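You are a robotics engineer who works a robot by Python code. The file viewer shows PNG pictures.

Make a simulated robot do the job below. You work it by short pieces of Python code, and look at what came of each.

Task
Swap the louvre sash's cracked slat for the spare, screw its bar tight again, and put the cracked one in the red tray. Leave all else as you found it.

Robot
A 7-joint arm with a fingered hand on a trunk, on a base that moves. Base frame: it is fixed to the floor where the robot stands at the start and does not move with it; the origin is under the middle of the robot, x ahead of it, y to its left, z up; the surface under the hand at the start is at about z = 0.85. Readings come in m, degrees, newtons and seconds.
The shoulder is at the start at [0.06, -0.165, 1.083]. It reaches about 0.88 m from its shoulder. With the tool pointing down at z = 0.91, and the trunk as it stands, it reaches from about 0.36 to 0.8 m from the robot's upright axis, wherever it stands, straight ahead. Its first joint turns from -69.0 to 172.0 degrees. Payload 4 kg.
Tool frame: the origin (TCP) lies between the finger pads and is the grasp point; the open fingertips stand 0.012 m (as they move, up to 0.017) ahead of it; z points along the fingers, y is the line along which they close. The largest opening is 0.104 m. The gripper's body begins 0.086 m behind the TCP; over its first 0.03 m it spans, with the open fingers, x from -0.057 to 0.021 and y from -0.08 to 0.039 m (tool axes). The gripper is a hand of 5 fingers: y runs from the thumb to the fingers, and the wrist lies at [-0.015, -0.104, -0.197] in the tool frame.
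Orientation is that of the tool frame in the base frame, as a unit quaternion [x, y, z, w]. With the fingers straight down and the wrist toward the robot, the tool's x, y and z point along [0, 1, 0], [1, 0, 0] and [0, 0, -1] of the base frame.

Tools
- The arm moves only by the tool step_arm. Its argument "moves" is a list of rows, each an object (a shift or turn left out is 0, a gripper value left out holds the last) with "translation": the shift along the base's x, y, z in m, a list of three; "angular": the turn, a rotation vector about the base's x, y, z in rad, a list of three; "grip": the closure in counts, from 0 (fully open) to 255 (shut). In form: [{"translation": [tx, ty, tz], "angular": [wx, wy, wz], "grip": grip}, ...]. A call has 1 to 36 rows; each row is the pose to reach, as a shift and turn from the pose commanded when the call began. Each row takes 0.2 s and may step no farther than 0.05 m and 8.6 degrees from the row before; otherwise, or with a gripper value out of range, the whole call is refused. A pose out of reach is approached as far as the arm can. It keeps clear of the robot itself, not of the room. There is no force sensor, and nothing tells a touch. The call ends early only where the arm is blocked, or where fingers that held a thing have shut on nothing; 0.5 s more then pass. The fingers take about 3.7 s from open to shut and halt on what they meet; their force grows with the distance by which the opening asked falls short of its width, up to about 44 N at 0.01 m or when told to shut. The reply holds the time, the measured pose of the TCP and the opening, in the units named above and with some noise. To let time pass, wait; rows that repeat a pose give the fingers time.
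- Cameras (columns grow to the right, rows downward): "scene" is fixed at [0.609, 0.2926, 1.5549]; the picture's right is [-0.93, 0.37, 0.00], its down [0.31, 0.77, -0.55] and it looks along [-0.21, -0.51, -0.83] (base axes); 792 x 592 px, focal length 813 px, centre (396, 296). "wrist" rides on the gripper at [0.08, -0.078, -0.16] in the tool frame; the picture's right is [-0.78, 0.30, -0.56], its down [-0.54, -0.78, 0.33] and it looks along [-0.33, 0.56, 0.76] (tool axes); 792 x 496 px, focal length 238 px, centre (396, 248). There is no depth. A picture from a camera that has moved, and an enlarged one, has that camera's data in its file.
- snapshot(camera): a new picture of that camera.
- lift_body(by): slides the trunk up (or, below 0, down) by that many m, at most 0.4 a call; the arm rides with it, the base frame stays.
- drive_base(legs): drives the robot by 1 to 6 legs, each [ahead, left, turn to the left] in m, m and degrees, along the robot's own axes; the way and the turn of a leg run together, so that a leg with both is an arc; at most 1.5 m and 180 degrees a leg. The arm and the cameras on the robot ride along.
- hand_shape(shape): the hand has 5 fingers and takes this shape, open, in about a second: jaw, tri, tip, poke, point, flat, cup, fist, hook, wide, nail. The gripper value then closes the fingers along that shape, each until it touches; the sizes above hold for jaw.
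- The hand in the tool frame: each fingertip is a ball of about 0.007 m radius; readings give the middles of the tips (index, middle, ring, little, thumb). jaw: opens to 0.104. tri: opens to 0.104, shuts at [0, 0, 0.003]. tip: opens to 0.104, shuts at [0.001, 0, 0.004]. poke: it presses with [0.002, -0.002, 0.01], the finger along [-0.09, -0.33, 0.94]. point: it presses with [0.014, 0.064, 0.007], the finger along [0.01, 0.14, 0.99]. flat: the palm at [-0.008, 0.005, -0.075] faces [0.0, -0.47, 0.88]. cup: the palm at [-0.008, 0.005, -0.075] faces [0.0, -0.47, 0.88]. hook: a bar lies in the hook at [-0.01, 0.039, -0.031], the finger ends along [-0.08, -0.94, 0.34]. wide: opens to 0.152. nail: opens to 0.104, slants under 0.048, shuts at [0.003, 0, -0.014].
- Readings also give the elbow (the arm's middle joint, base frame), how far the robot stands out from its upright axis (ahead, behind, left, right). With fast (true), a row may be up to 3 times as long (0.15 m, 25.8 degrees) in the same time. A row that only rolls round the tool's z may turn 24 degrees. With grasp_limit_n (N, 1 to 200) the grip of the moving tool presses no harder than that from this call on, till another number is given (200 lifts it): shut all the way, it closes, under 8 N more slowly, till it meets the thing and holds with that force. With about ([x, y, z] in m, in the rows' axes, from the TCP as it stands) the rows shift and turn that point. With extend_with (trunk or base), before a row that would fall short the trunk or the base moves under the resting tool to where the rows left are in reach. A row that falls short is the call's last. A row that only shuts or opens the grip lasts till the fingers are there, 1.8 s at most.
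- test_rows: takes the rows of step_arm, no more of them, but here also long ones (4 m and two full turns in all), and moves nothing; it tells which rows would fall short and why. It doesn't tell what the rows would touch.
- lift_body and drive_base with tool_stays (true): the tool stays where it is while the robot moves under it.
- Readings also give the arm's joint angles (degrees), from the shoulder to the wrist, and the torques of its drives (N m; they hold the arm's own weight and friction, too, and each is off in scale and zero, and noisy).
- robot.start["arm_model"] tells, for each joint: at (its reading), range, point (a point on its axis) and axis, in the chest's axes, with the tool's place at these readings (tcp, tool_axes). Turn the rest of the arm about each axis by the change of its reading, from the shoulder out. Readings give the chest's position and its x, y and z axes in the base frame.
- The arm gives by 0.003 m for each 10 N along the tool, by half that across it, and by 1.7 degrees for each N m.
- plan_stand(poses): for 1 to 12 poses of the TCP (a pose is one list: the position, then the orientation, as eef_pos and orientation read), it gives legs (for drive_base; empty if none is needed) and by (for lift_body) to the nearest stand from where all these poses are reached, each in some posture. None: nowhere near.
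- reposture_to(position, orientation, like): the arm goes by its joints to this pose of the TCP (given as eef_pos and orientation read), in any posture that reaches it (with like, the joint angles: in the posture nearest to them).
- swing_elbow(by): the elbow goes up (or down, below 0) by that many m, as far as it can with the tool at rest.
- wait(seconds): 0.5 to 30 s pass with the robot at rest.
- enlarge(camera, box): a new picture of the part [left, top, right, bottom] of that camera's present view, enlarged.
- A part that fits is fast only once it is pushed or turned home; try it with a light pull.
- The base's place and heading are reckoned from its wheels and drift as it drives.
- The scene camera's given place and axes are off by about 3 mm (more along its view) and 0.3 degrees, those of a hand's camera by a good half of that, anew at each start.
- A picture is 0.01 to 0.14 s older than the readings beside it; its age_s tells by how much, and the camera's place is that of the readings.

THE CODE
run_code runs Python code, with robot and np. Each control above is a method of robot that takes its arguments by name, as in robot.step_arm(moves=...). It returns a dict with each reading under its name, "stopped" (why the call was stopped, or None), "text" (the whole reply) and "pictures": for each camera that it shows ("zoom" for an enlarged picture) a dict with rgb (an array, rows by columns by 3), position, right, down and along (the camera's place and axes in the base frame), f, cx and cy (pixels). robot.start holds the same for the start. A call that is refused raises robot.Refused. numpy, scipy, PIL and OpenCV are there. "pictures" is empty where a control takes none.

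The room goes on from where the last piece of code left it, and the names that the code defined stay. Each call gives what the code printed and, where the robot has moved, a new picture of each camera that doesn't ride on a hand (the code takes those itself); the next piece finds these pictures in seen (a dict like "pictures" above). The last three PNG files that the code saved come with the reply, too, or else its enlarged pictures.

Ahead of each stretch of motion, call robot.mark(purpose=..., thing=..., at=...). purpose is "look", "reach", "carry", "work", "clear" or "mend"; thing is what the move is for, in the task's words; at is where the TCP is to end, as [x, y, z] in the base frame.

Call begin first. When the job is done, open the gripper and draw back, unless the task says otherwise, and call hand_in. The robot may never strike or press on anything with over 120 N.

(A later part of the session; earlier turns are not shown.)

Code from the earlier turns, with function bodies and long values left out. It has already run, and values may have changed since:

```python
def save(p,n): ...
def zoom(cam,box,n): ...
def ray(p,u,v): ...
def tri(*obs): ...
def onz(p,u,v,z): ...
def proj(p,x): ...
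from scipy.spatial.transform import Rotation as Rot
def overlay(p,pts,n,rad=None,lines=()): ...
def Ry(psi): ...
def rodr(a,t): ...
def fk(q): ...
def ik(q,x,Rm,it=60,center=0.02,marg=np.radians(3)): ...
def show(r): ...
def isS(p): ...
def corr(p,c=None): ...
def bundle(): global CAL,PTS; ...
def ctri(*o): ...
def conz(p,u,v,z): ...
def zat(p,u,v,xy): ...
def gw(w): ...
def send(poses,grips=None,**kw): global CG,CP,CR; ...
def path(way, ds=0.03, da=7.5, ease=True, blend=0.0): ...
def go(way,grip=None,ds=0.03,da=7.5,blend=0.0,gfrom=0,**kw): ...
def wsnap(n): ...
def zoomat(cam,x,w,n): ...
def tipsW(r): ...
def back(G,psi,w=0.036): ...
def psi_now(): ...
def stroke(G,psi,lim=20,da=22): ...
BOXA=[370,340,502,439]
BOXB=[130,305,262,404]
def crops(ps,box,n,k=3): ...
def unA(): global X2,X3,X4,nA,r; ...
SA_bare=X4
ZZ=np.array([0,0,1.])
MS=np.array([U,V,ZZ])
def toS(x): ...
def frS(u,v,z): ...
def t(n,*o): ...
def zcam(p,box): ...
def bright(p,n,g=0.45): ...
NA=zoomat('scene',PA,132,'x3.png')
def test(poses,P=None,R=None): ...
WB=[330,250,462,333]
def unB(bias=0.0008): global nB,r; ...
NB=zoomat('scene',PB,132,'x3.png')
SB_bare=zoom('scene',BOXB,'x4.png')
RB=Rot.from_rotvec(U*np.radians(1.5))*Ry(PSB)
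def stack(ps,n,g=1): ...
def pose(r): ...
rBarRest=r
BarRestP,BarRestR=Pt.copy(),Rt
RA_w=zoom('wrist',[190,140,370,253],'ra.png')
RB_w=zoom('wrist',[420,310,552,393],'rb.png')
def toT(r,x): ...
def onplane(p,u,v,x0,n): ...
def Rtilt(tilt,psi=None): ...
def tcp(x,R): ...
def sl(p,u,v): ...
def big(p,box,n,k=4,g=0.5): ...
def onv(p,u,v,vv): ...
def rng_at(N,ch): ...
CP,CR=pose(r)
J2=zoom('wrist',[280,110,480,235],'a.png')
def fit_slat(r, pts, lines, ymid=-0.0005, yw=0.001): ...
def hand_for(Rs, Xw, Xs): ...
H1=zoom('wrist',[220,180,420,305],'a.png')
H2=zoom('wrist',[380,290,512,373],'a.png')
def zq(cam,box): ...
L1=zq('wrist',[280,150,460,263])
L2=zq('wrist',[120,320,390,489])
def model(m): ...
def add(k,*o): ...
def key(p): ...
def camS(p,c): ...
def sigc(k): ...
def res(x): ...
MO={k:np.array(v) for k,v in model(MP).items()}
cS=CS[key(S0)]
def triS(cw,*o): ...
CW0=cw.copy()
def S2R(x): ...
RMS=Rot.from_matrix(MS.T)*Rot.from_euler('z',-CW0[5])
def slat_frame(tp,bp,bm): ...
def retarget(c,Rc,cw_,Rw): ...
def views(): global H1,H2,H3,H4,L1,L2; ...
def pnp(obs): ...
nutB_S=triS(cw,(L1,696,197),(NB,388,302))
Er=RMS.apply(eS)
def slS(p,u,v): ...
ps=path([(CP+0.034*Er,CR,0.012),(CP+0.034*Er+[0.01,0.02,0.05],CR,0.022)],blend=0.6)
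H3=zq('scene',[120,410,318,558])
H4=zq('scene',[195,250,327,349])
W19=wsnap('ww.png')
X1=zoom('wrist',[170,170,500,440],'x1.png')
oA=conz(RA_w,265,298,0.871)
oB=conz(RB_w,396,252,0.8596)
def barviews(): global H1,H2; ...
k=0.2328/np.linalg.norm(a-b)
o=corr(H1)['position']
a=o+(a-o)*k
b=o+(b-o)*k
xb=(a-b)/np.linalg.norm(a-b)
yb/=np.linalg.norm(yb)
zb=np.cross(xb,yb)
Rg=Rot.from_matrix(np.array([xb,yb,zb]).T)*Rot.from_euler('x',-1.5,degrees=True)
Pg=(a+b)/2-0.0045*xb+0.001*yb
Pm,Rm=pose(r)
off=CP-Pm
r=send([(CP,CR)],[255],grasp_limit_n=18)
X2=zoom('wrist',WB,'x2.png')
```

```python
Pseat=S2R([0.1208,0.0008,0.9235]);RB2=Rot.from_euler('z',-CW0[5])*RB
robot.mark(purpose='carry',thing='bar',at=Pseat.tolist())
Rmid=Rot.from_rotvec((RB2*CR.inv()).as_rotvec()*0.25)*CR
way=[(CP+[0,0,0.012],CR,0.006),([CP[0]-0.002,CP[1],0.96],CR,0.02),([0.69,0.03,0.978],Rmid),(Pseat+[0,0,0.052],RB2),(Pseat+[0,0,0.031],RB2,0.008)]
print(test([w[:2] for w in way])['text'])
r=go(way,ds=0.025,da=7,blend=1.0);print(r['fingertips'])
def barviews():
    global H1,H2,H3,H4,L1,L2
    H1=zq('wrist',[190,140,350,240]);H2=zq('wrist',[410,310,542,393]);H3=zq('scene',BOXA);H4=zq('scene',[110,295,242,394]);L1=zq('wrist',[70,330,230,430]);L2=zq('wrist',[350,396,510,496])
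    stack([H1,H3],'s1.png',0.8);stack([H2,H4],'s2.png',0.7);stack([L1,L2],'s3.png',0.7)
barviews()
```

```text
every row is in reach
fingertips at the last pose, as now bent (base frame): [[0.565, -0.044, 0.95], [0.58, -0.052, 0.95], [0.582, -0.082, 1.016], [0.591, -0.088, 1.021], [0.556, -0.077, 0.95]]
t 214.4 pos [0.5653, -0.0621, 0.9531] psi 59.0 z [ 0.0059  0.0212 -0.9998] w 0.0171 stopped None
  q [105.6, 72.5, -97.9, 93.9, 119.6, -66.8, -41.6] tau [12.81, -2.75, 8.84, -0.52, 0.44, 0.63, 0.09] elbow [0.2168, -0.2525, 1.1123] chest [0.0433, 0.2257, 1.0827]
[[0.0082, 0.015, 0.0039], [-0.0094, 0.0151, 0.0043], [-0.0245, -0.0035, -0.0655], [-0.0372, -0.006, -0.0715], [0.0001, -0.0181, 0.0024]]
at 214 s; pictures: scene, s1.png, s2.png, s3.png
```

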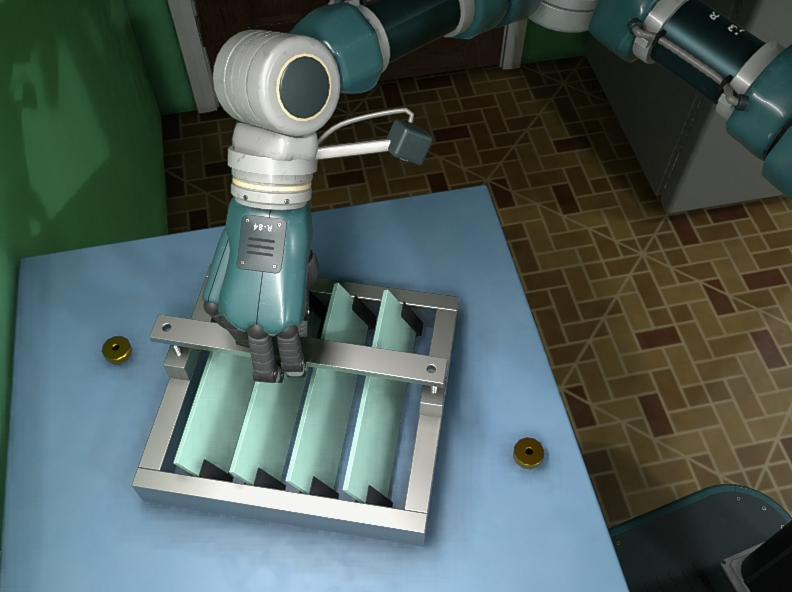

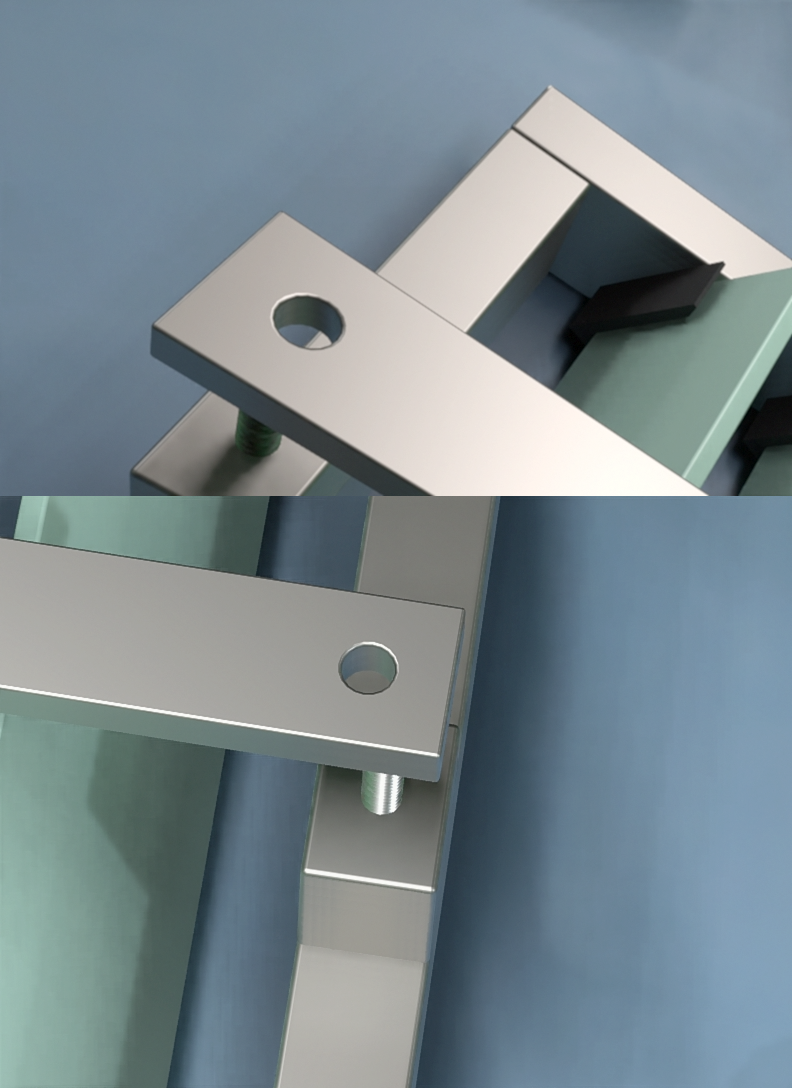

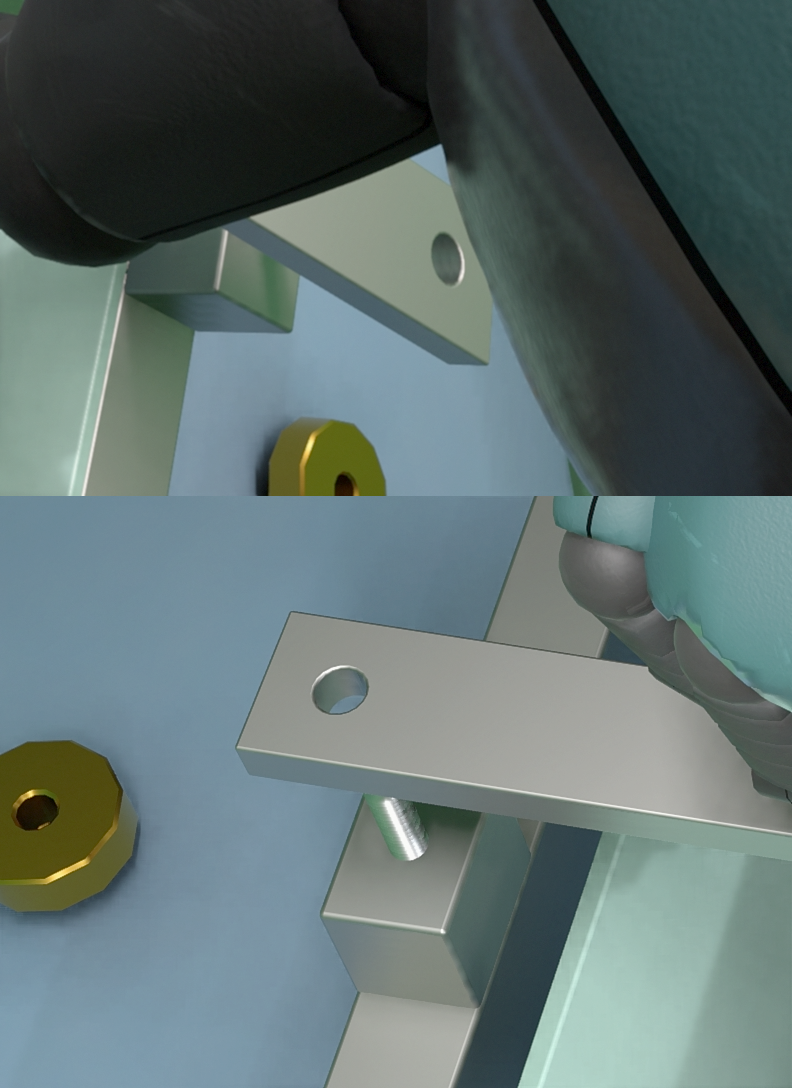

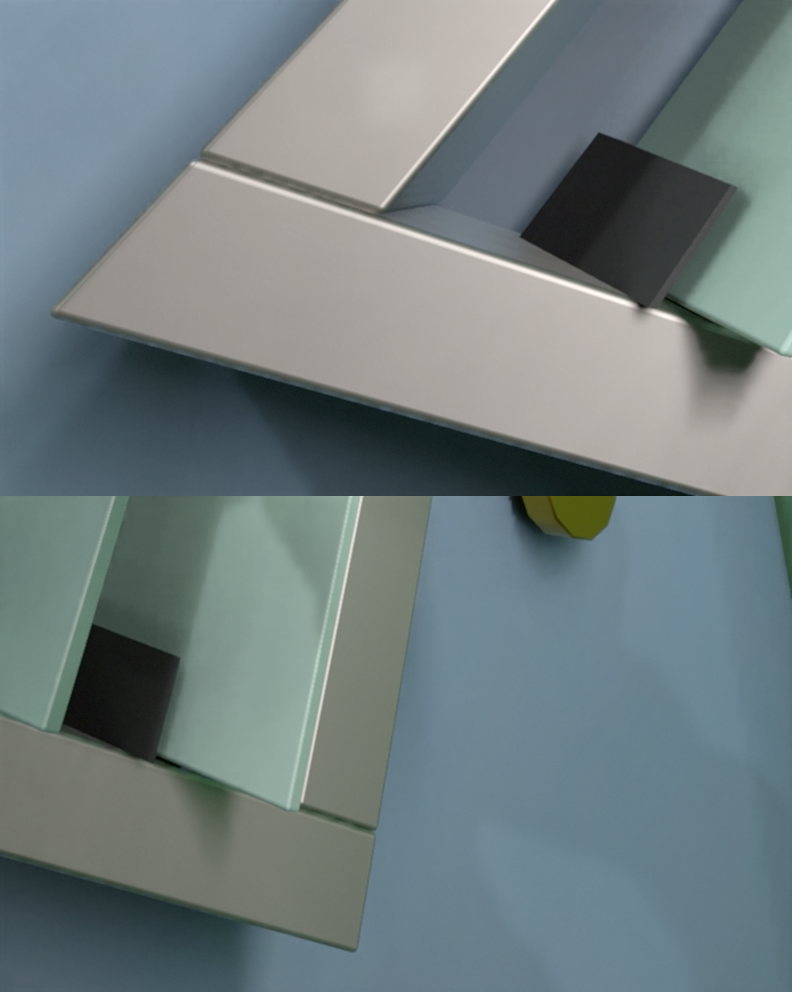

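```python
MO['nutBt']=nutB_S[0]
cw=pnp([('fr_pn',H1,549,85),('in_pn',H1,588,183),('fr_mn',L1,53,313),('in_mn',L1,383,208),('fr_mf',L2,356,454),('in_mf',L2,302,306),('nutBt',H2,345,488)])
hA,eA=triS(cw,(H1,308,321),(H3,368,172));hB,eB=triS(cw,(H2,448,259),(H4,340,194));print(hA,eA,hB,eB,np.linalg.norm(hA-hB))
print(triS(cw,(H1,282,212),(H3,438,259)),triS(cw,(H1,152,326),(H3,464,112)))
def sray(p,u,v,z): return onz(camS(p,cS),u,v,z)
stA=sray(SA_bare,386,240,0.9353);stB=sray(SB_bare,261,225,0.9353);print(stA,stB)
print('seat holes',sray(SA_bare,383,277,0.9243),sray(SB_bare,278,262,0.9243))
```

```text
pnp [-0.0007  0.0042  0.      0.0026 -0.0013  0.0032] [ 0.4 -0.2  0.2  0.6 -0.2 -0.5 -0.2  1.7  0.6 -1.9 -1.7 -0.7  0.8  1.5]
[0.0031 0.0008 0.9563] [2.406334740045142e-05, 2.406334740045384e-05] [ 0.2361 -0.0044  0.9531] [7.438569770435053e-05, 7.438569770445661e-05] 0.23300704701955796
(array([-0.0082,  0.0127,  0.9561]), [0.0001298224246804864, 0.00012982242468050683]) (array([-0.0089, -0.0108,  0.9563]), [8.290082321992334e-05, 8.290082321992294e-05])
[-0.      0.0001  0.9353] [0.2328 0.0001 0.9353]
seat holes [-0.      0.0004  0.9243] [0.2328 0.0001 0.9243]
at 214 s; pictures: none, as the robot has not moved
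```

```python
def bar_retarget(hA,hB,zA,zB,gain=1.0):
    tA=np.array([0,0.0001,zA]);tB=np.array([0.2328,0.0001,zB]);d0=(hB-hA)/np.linalg.norm(hB-hA);d1=(tB-tA)/np.linalg.norm(tB-tA)
    return retarget((hA+hB)/2,Rot.identity(),(tA+tB)/2,Rot.from_rotvec(gain*np.cross(d0,d1)))
Pt,Rt=bar_retarget(hA,hB,0.9478,0.9452);print(MS@(Pt-CP))
r=go([(Pt,Rt)],ds=0.003,da=0.6);print(r['fingertips']);barviews()
```

```text
[-0.0032  0.002  -0.0082]
t 215.5 pos [0.5632, -0.0586, 0.9459] psi 60.1 z [ 0.0159  0.0206 -0.9997] w 0.017 stopped None
  q [104.6, 72.8, -98.0, 94.8, 119.5, -65.8, -42.6] tau [12.74, -2.61, 8.98, -0.71, 0.5, 0.62, 0.01] elbow [0.2141, -0.2534, 1.1123] chest [0.0432, 0.2257, 1.0827]
[[0.0082, 0.015, 0.0039], [-0.0096, 0.0148, 0.0043], [-0.0245, -0.0035, -0.0655], [-0.0372, -0.006, -0.0715], [-0.0011, -0.0193, 0.0029]]
at 216 s; pictures: scene, s1.png, s2.png, s3.png
```

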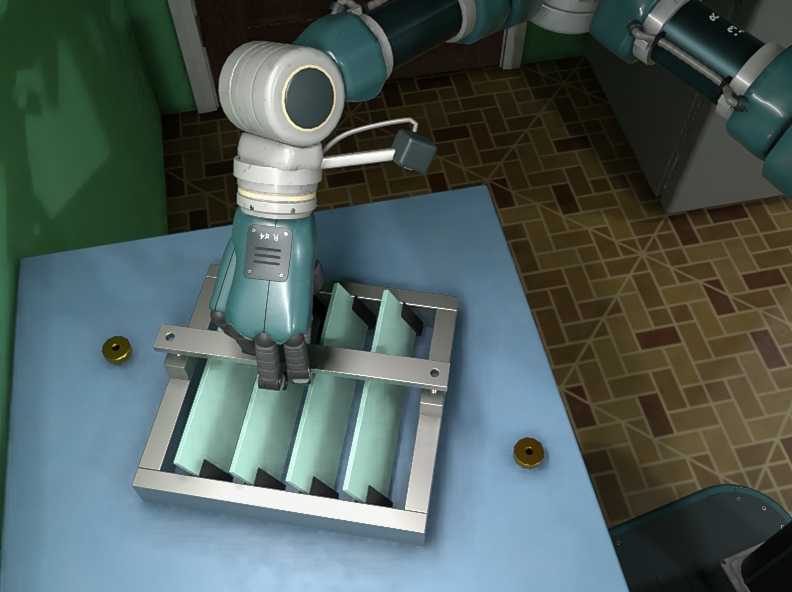

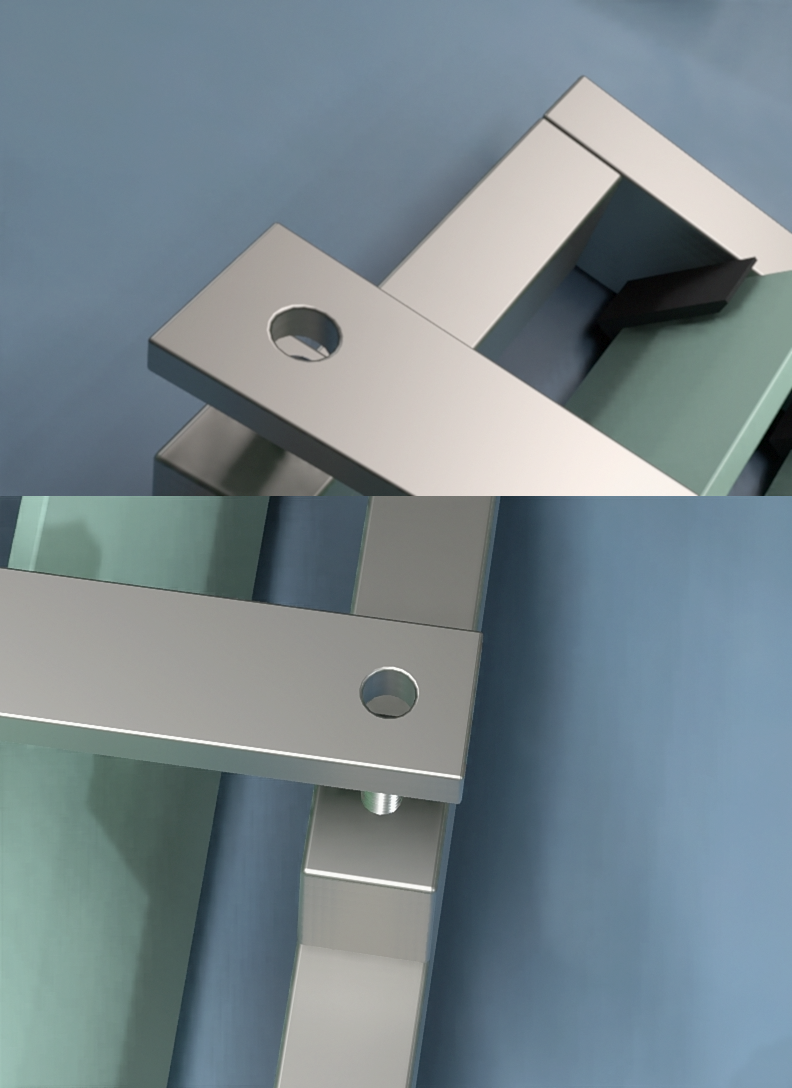

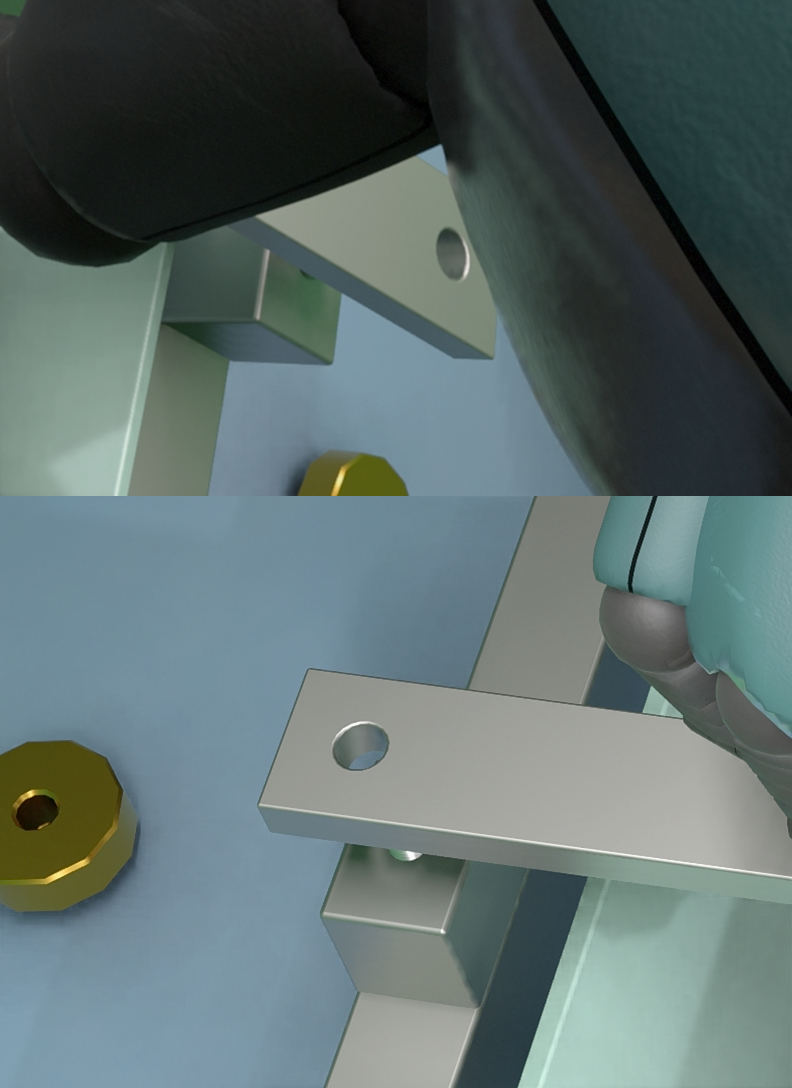

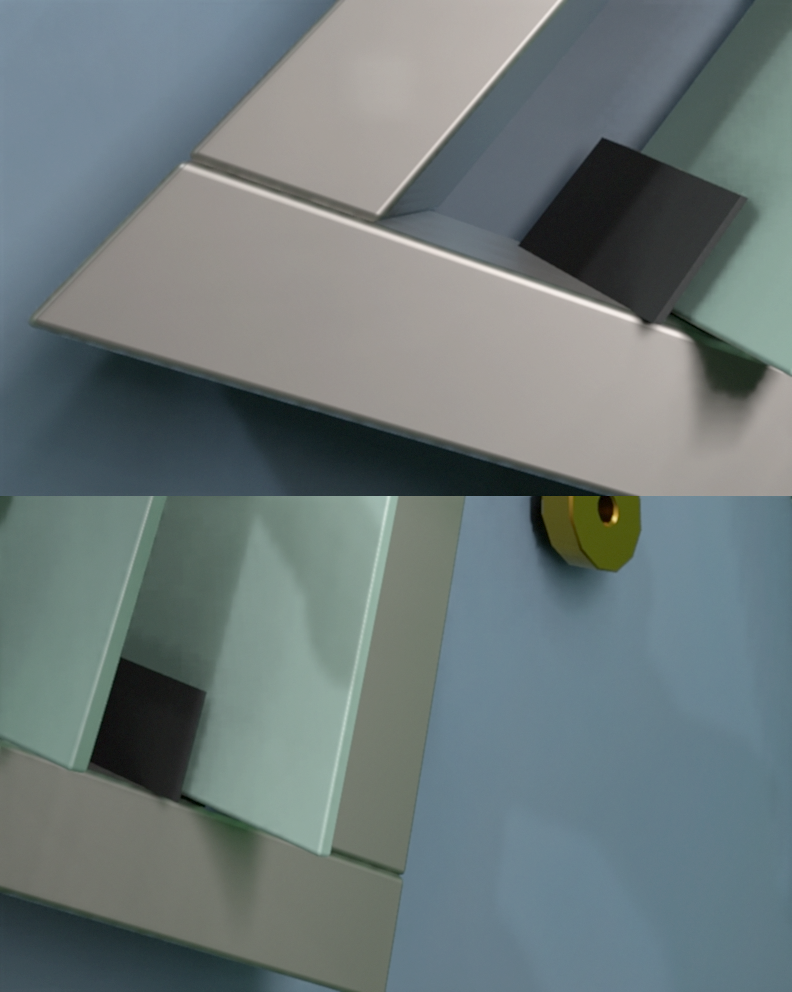

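```python
cw=pnp([('fr_pn',H1,584,75),('in_pn',H1,620,176),('fr_mn',L1,30,322),('in_mn',L1,378,217),('in_mf',L2,332,350),('nutBt',L2,608,15)])
hA,eA=triS(cw,(H1,305,333),(H3,389,196));hB,eB=triS(cw,(H2,453,254),(H4,360,250));print(hA,eA,hB,eB,np.linalg.norm(hA-hB))
```

```text
pnp [-0.0001  0.0036 -0.0008  0.0039 -0.0009  0.0043] [-0.3  0.2  1.2  0.  -0.4 -0.2  0.6  0.5 -2.9  0.2  1.  -1.7]
[ 0.     -0.0011  0.9466] [1.3125217916337641e-06, 1.3125217916232306e-06] [0.2331 0.0005 0.9459] [9.371221790985418e-05, 9.371221790986418e-05] 0.23305559424352693
at 216 s; pictures: none, as the robot has not moved
```

```python
Pt,Rt=bar_retarget(hA,hB,0.9448,0.9443,0.8);print(MS@(Pt-CP))
r=send([(Pt,Rt),(Pt-[0,0,0.0015],Rt),(Pt-[0,0,0.0035],Rt),(Pt-[0,0,0.006],Rt)]);print(r['fingertips']);barviews();stack([H1,H3],'s1.png',0.8);stack([H2,H4],'s2.png',0.7)
```

```text
[-0.0002  0.0004 -0.0017]
t 217.4 pos [0.5626, -0.0575, 0.9396] psi 59.9 z [ 0.0159  0.0206 -0.9997] w 0.0171 stopped None
  q [103.7, 72.9, -98.1, 95.2, 119.2, -64.8, -42.8] tau [13.59, -2.67, 9.22, -0.21, 0.55, 0.63, 0.12] elbow [0.2148, -0.2569, 1.1082] chest [0.0432, 0.2256, 1.0827]
[[0.0082, 0.015, 0.0039], [-0.0106, 0.0137, 0.0036], [-0.0245, -0.0035, -0.0655], [-0.0372, -0.006, -0.0715], [-0.0011, -0.0193, 0.0029]]
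at 217 s; pictures: scene, s3.png, s1.png, s2.png
```

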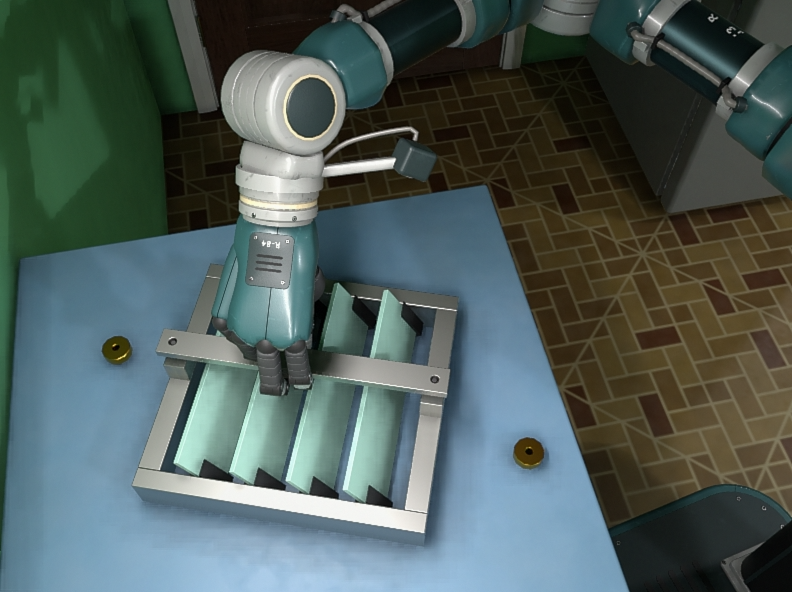

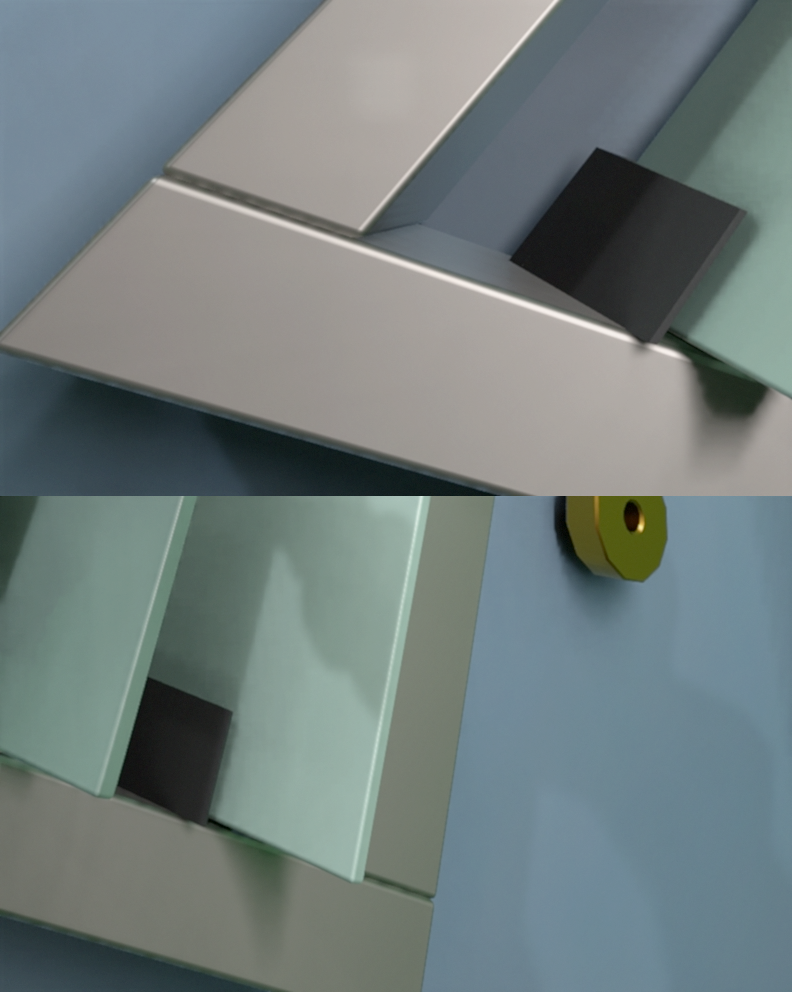

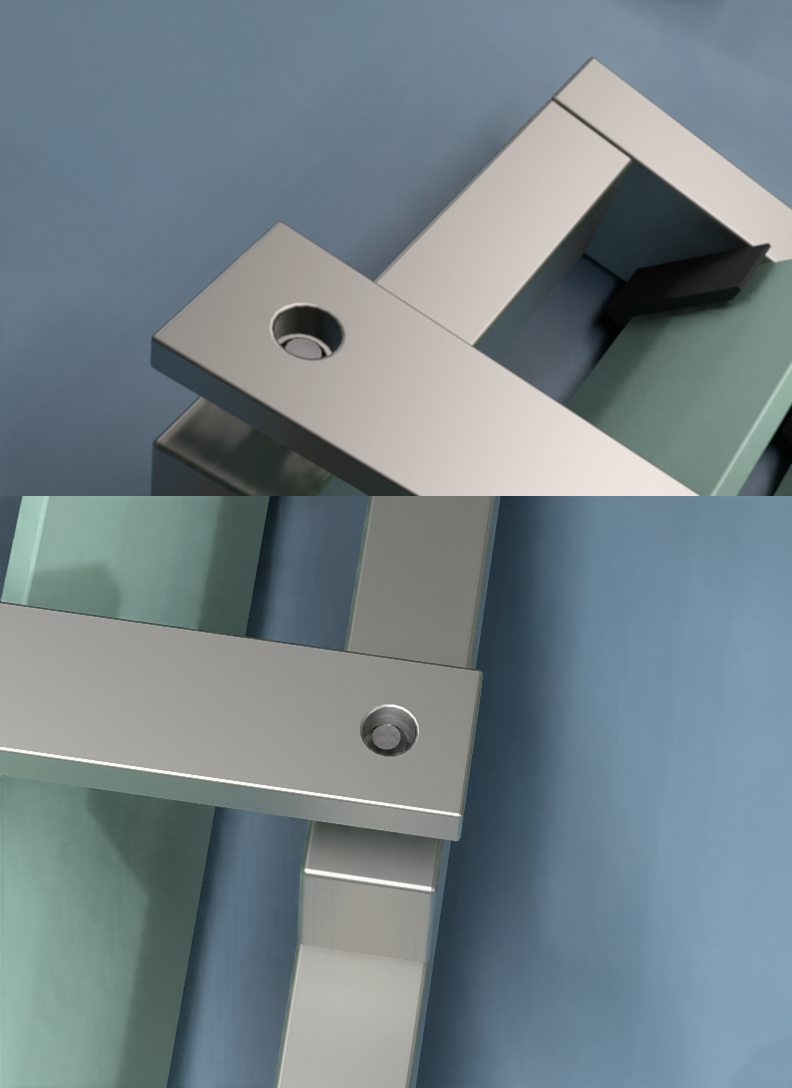

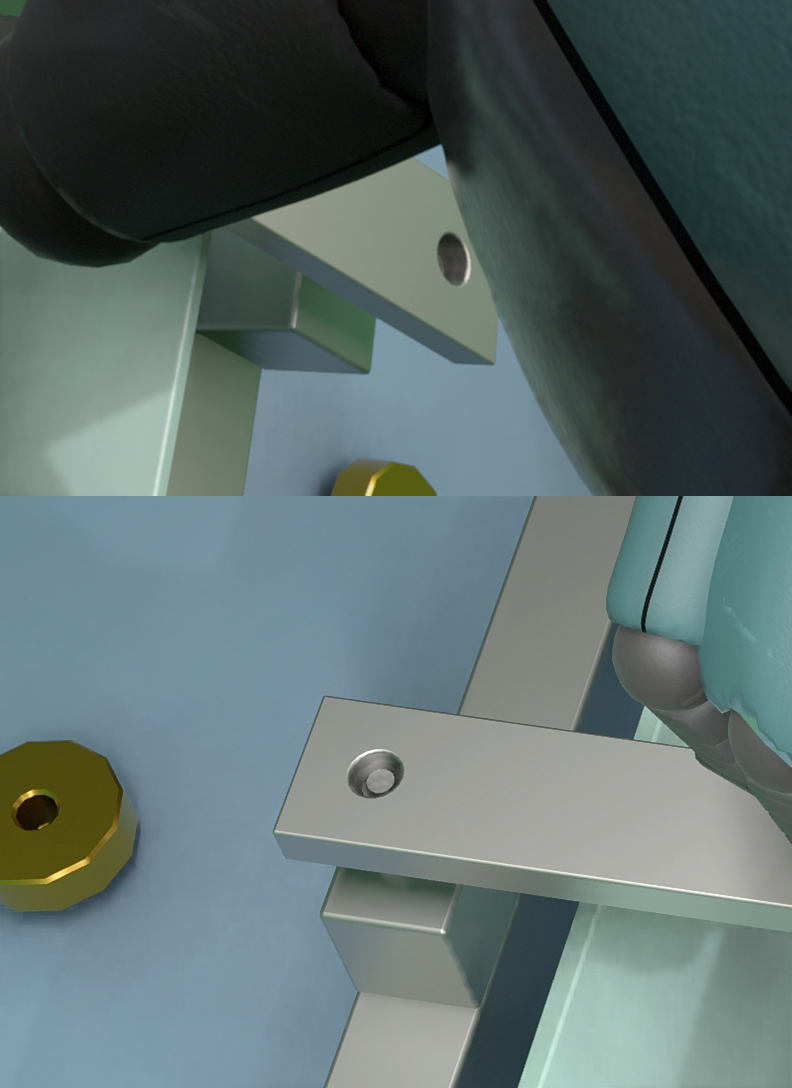

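```python
r=go([(CP-[0,0,0.0148],CR)],ds=0.005)
robot.mark(purpose='clear',thing='bar',at=(CP+[0,0,0.05]).tolist())
r=send([(CP,CR)],[gw(0.04)])
H3=zq('scene',BOXA);H4=zq('scene',BOXB);stack([H3,H4],'s1.png')
def nutfit(p,vs,z):
    X=np.array([sray(p,*q,z) for q in vs]);c=X.mean(0);d=RMS.apply(X-c);a=np.degrees(np.angle(np.exp(12j*np.arctan2(d[:,1],d[:,0])).mean()))/12
    print(c,S2R(c),np.linalg.norm(d,axis=1).mean(),'flats at',(a+15)%30);return S2R(c),(a+15)%30
nBp,fB=nutfit(NB,[(425,232),(460,249),(477,283),(471,321),(442,355),(398,376),(353,377),(318,359),(303,325),(310,287),(338,254),(380,234)],0.8657)
nAp,fA=nutfit(NA,[(388,215),(435,223),(474,251),(495,292),(490,335),(464,370),(420,388),(372,381),(332,351),(312,309),(316,265),(343,231)],0.866)
GA=S2R([0,0,0.939]);GB=S2R([0.2328,0,0.939]);print(GA,GB)
print(test([(CP+[0,0,0.06],CR),(nBp+[0,0,0.1],Ry(45)),(nBp,Ry(45)),(nBp+[0,0,0.1],Ry(45)),(GB+[0,0,0.025],Ry(75))]+[(GB,Ry(a)) for a in (75,85,90,95,100,105,60,0,-60,-105,-120,-135)])['text'])
print(test([(CP+[0,0,0.06],CR),(nAp+[0,0,0.1],Ry(60)),(nAp,Ry(60)),(nAp+[0,0,0.1],Ry(90)),(GA+[0,0,0.025],Ry(135))]+[(GA,Ry(a)) for a in (135,150,165,100,50,0,-30,-60,-75,-90,-105)])['text'])
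```

```text
t 218.5 pos [0.5634, -0.0577, 0.9232] psi 60.1 z [ 0.0144  0.0231 -0.9996] w 0.0171 stopped None
  q [102.0, 73.1, -98.4, 95.4, 118.9, -63.2, -43.7] tau [12.32, -2.14, 8.86, -0.92, 0.51, 0.53, -0.02] elbow [0.2113, -0.2548, 1.1027] chest [0.0431, 0.2257, 1.0827]
t 220.1 pos [0.5647, -0.0571, 0.9235] psi 60.1 z [ 0.0144  0.0231 -0.9996] w 0.0409 stopped None
  q [101.9, 73.0, -98.3, 95.3, 119.0, -63.1, -43.8] tau [12.6, -1.83, 8.64, -0.34, 0.32, 0.4, 0.02] elbow [0.2154, -0.2566, 1.1037] chest [0.0431, 0.2259, 1.0827]
[ 0.315  -0.0216  0.8657] [ 0.72   -0.1802  0.8658] 0.014082107471251708 flats at 10.001609513170395
[-0.0921  0.0216  0.866 ] [0.3933 0.0667 0.8661] 0.013951927219266662 flats at 28.652658339304146
[0.4611 0.0007 0.9391] [ 0.6606 -0.1193  0.9391]
every row is in reach
fingertips at the last pose, as now bent (base frame): [[0.647, -0.146, 0.934], [0.635, -0.132, 0.934], [0.647, -0.098, 0.995], [0.64, -0.088, 1.001], [0.68, -0.1, 0.935]]
every row is in reach
fingertips at the last pose, as now bent (base frame): [[0.463, -0.029, 0.934], [0.446, -0.023, 0.934], [0.439, 0.013, 0.995], [0.428, 0.018, 1.001], [0.469, 0.027, 0.935]]
at 220 s; pictures: scene, s1.png
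```

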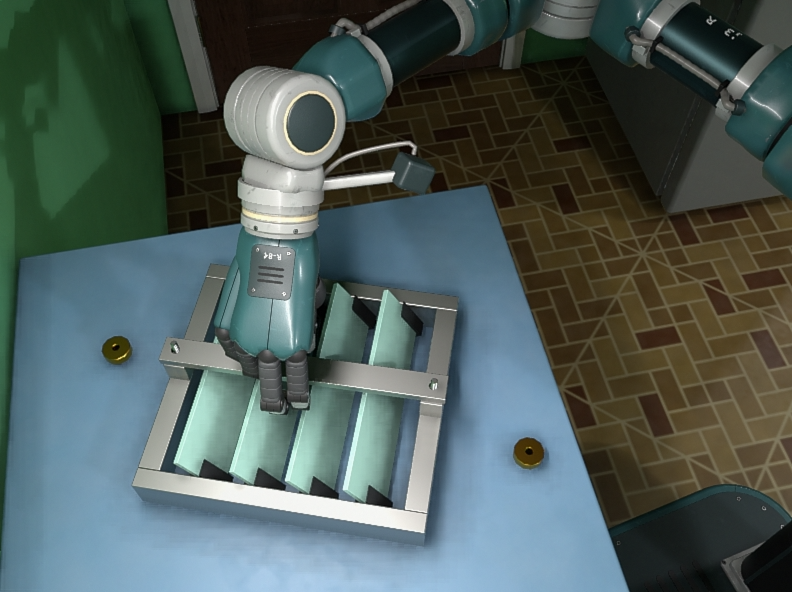

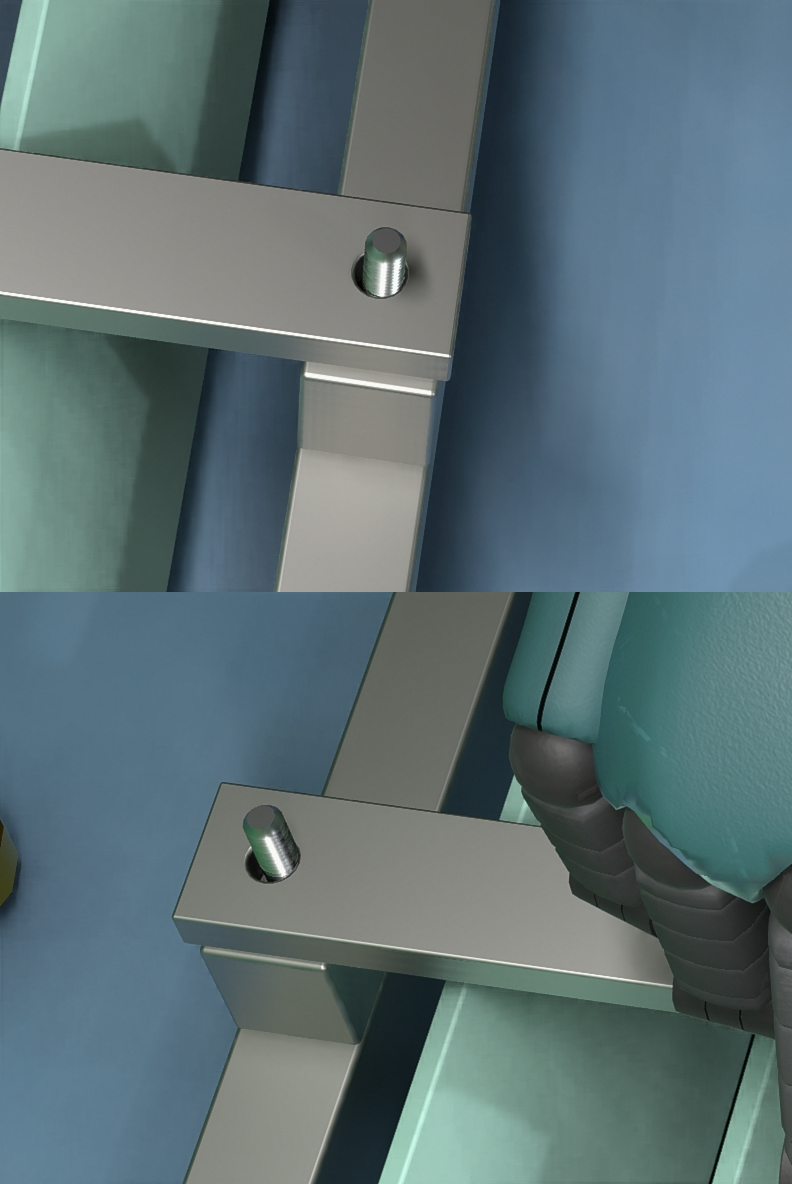

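```python
PB=np.array([nBp[0],nBp[1],0.8645])
robot.mark(purpose='reach',thing='far nut of the bar',at=PB.tolist())
r=go([(CP+[0,0,0.025],CR,0.015),(CP+[0.015,-0.01,0.058],Ry(57)),(PB+[-0.008,0.006,0.112],Ry(40)),(PB+[0,0,0.016],Ry(40),0.025)],blend=1.0)
X2=zoom('wrist',WB,'x2.png');bright(X2,'x2.png',0.7);print(r['fingertips'])
```

```text
t 223.3 pos [0.7201, -0.1794, 0.8811] psi 39.9 z [ 0.0044  0.0046 -1.    ] w 0.0405 stopped None
  q [91.1, 49.9, -93.6, 40.9, 122.7, -65.6, -56.4] tau [18.03, 0.38, 6.19, 0.15, 0.47, 0.39, 0.06] elbow [0.3336, -0.1847, 1.087] chest [0.0448, 0.225, 1.083]
[[0.0091, 0.0273, 0.0038], [-0.0092, 0.0269, 0.0035], [-0.0246, -0.0073, -0.0563], [-0.0357, -0.008, -0.0618], [-0.0004, -0.0282, 0.0031]]
at 223 s; pictures: scene, x2.png
```

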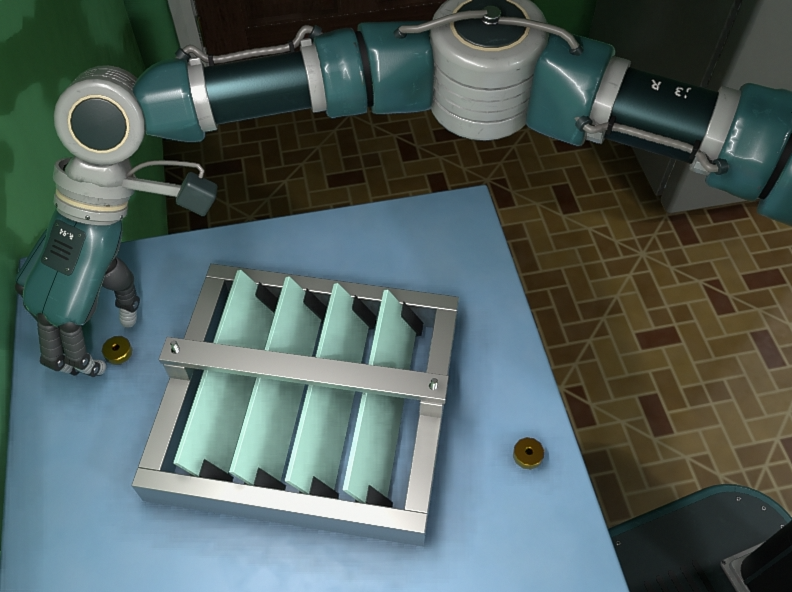

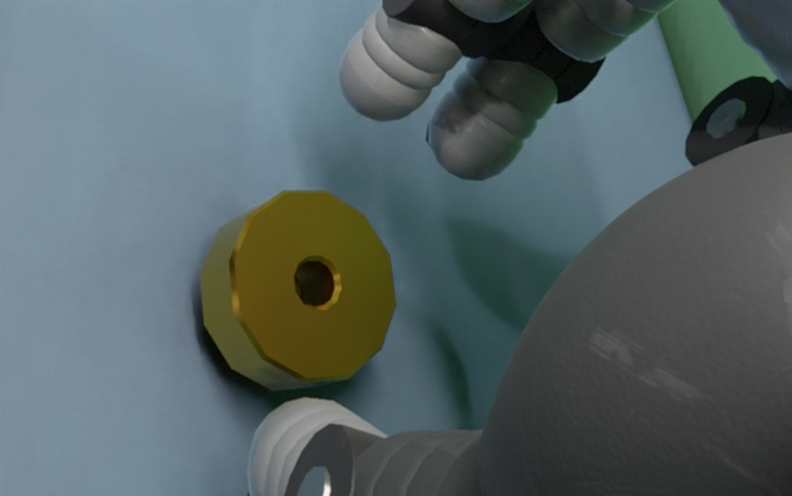

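```python
x=conz(X2,318,283,0.8657);Pm,_=pose(r);print(x,Pm,CP)
PBg=np.array([CP[0]+x[0]-Pm[0],CP[1]+x[1]-Pm[1],0.8643]);PBg=(PBg+PB)/2
r=go([(PBg,Ry(40))],ds=0.007)
r=send([(CP,CR)],[255],grasp_limit_n=15);print(r['fingertips'])
N1=zq('wrist',WB);rN1=r;G1=CP.copy()
robot.mark(purpose='carry',thing='far nut of the bar',at=(GB+[0,0,0.004]).tolist())
zpre=0.9353+0.005+(PBg[2]-0.8507)
r=go([(PBg+[0,0,0.012],Ry(40),0.007),([PBg[0],PBg[1],0.96],Ry(52),0.022),([GB[0]+0.004,GB[1]-0.004,0.972],Ry(88),0.022),([GB[0],GB[1],zpre],Ry(90),0.007)],blend=0.8,da=8);print(r['fingertips'])
def nutviews():
    global N2,L1,L2
    N2=zq('wrist',WB);L1=wsnap('ww.png')
nutviews();stack([N1,N2],'s1.png',0.55)
```

```text
[ 0.7185 -0.1805  0.8657] [ 0.7201 -0.1794  0.8811] [ 0.72   -0.1802  0.8805]
t 224.5 pos [0.7207, -0.182, 0.8638] psi 40.1 z [ 0.0008  0.0018 -1.    ] w 0.0405 stopped None
  q [89.1, 49.8, -92.9, 40.7, 122.8, -64.3, -57.3] tau [18.1, 0.35, 6.38, -0.3, 0.55, 0.35, 0.04] elbow [0.3324, -0.184, 1.0803] chest [0.0448, 0.225, 1.083]
t 226.2 pos [0.7206, -0.1821, 0.8639] psi 40.1 z [ 0.0025  0.0054 -1.    ] w 0.0198 stopped None
  q [89.1, 49.9, -92.9, 40.7, 122.8, -64.4, -57.3] tau [18.75, 0.71, 5.98, -0.08, 0.49, 0.23, 0.05] elbow [0.3324, -0.184, 1.0803] chest [0.0448, 0.225, 1.083]
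[[0.0097, 0.0183, 0.0032], [-0.0081, 0.0149, 0.0036], [-0.0251, -0.0068, -0.0611], [-0.0363, -0.0078, -0.067], [-0.0003, -0.0172, 0.0036]]
t 230.2 pos [0.661, -0.1188, 0.9532] psi 89.8 z [-0.002  0.004 -1.   ] w 0.0194 stopped None
  q [97.7, 42.8, -92.3, 34.6, 127.8, -100.0, -92.9] tau [19.75, -1.18, 5.39, 0.23, 0.63, -0.04, 0.07] elbow [0.3632, -0.1546, 1.1173] chest [0.045, 0.2254, 1.0832]
[[0.0084, 0.0183, 0.0041], [-0.0083, 0.0148, 0.0035], [-0.0255, -0.0054, -0.0652], [-0.0368, -0.0061, -0.0699], [-0.0012, -0.0182, 0.0029]]
at 230 s; pictures: scene, ww.png, s1.png
```

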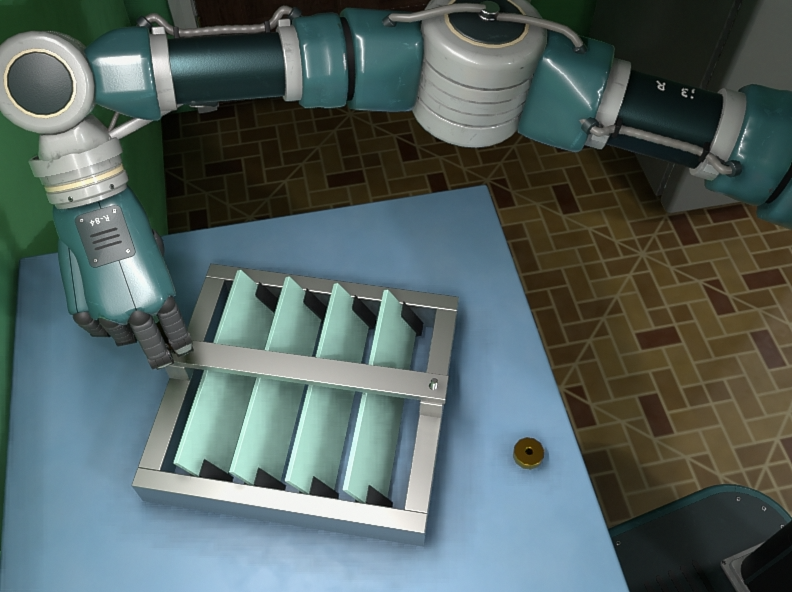

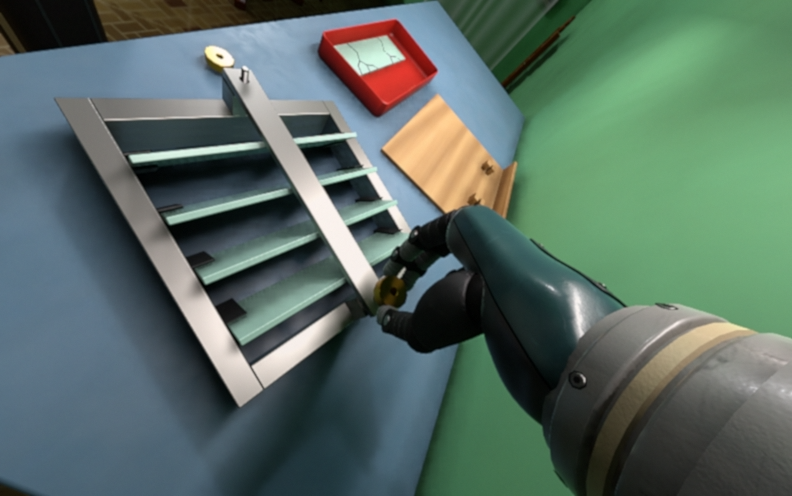

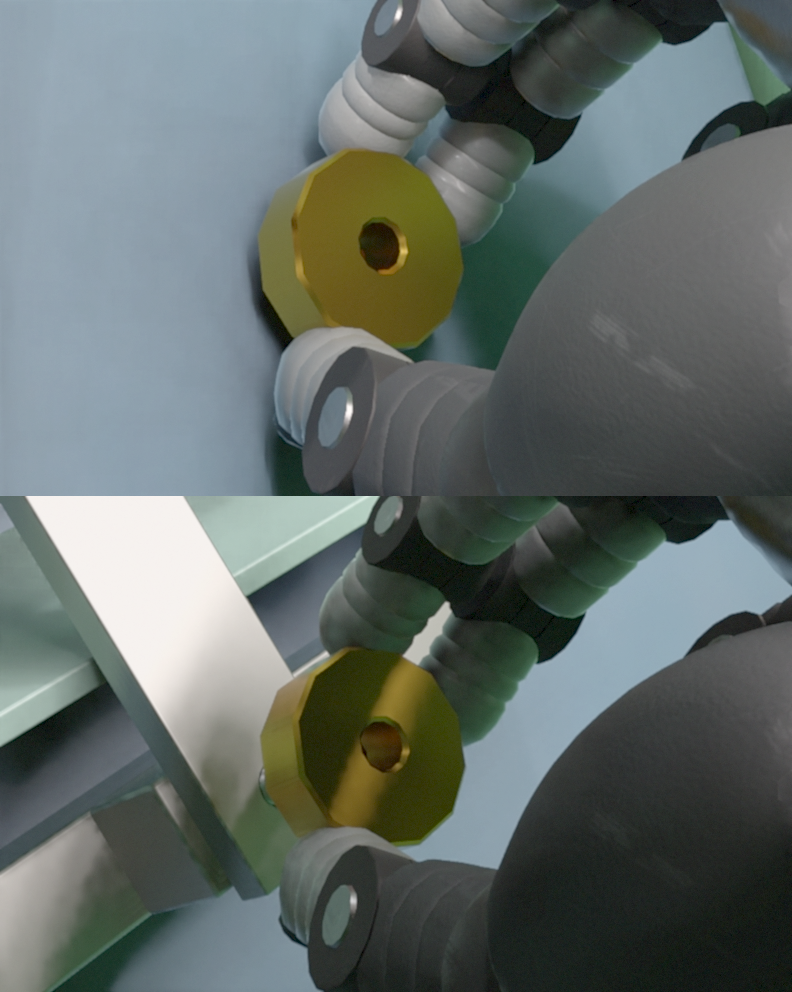

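```python
L1=zq('wrist',[190,330,322,413]);L2=zq('wrist',[40,60,200,160]);L3=zq('wrist',[215,50,347,133]);H4=zq('scene',BOXB);stack([L1,L2],'s1.png',0.8);stack([L3,H4],'s2.png',0.7)
```

```text
at 230 s; pictures: s1.png, s2.png
```

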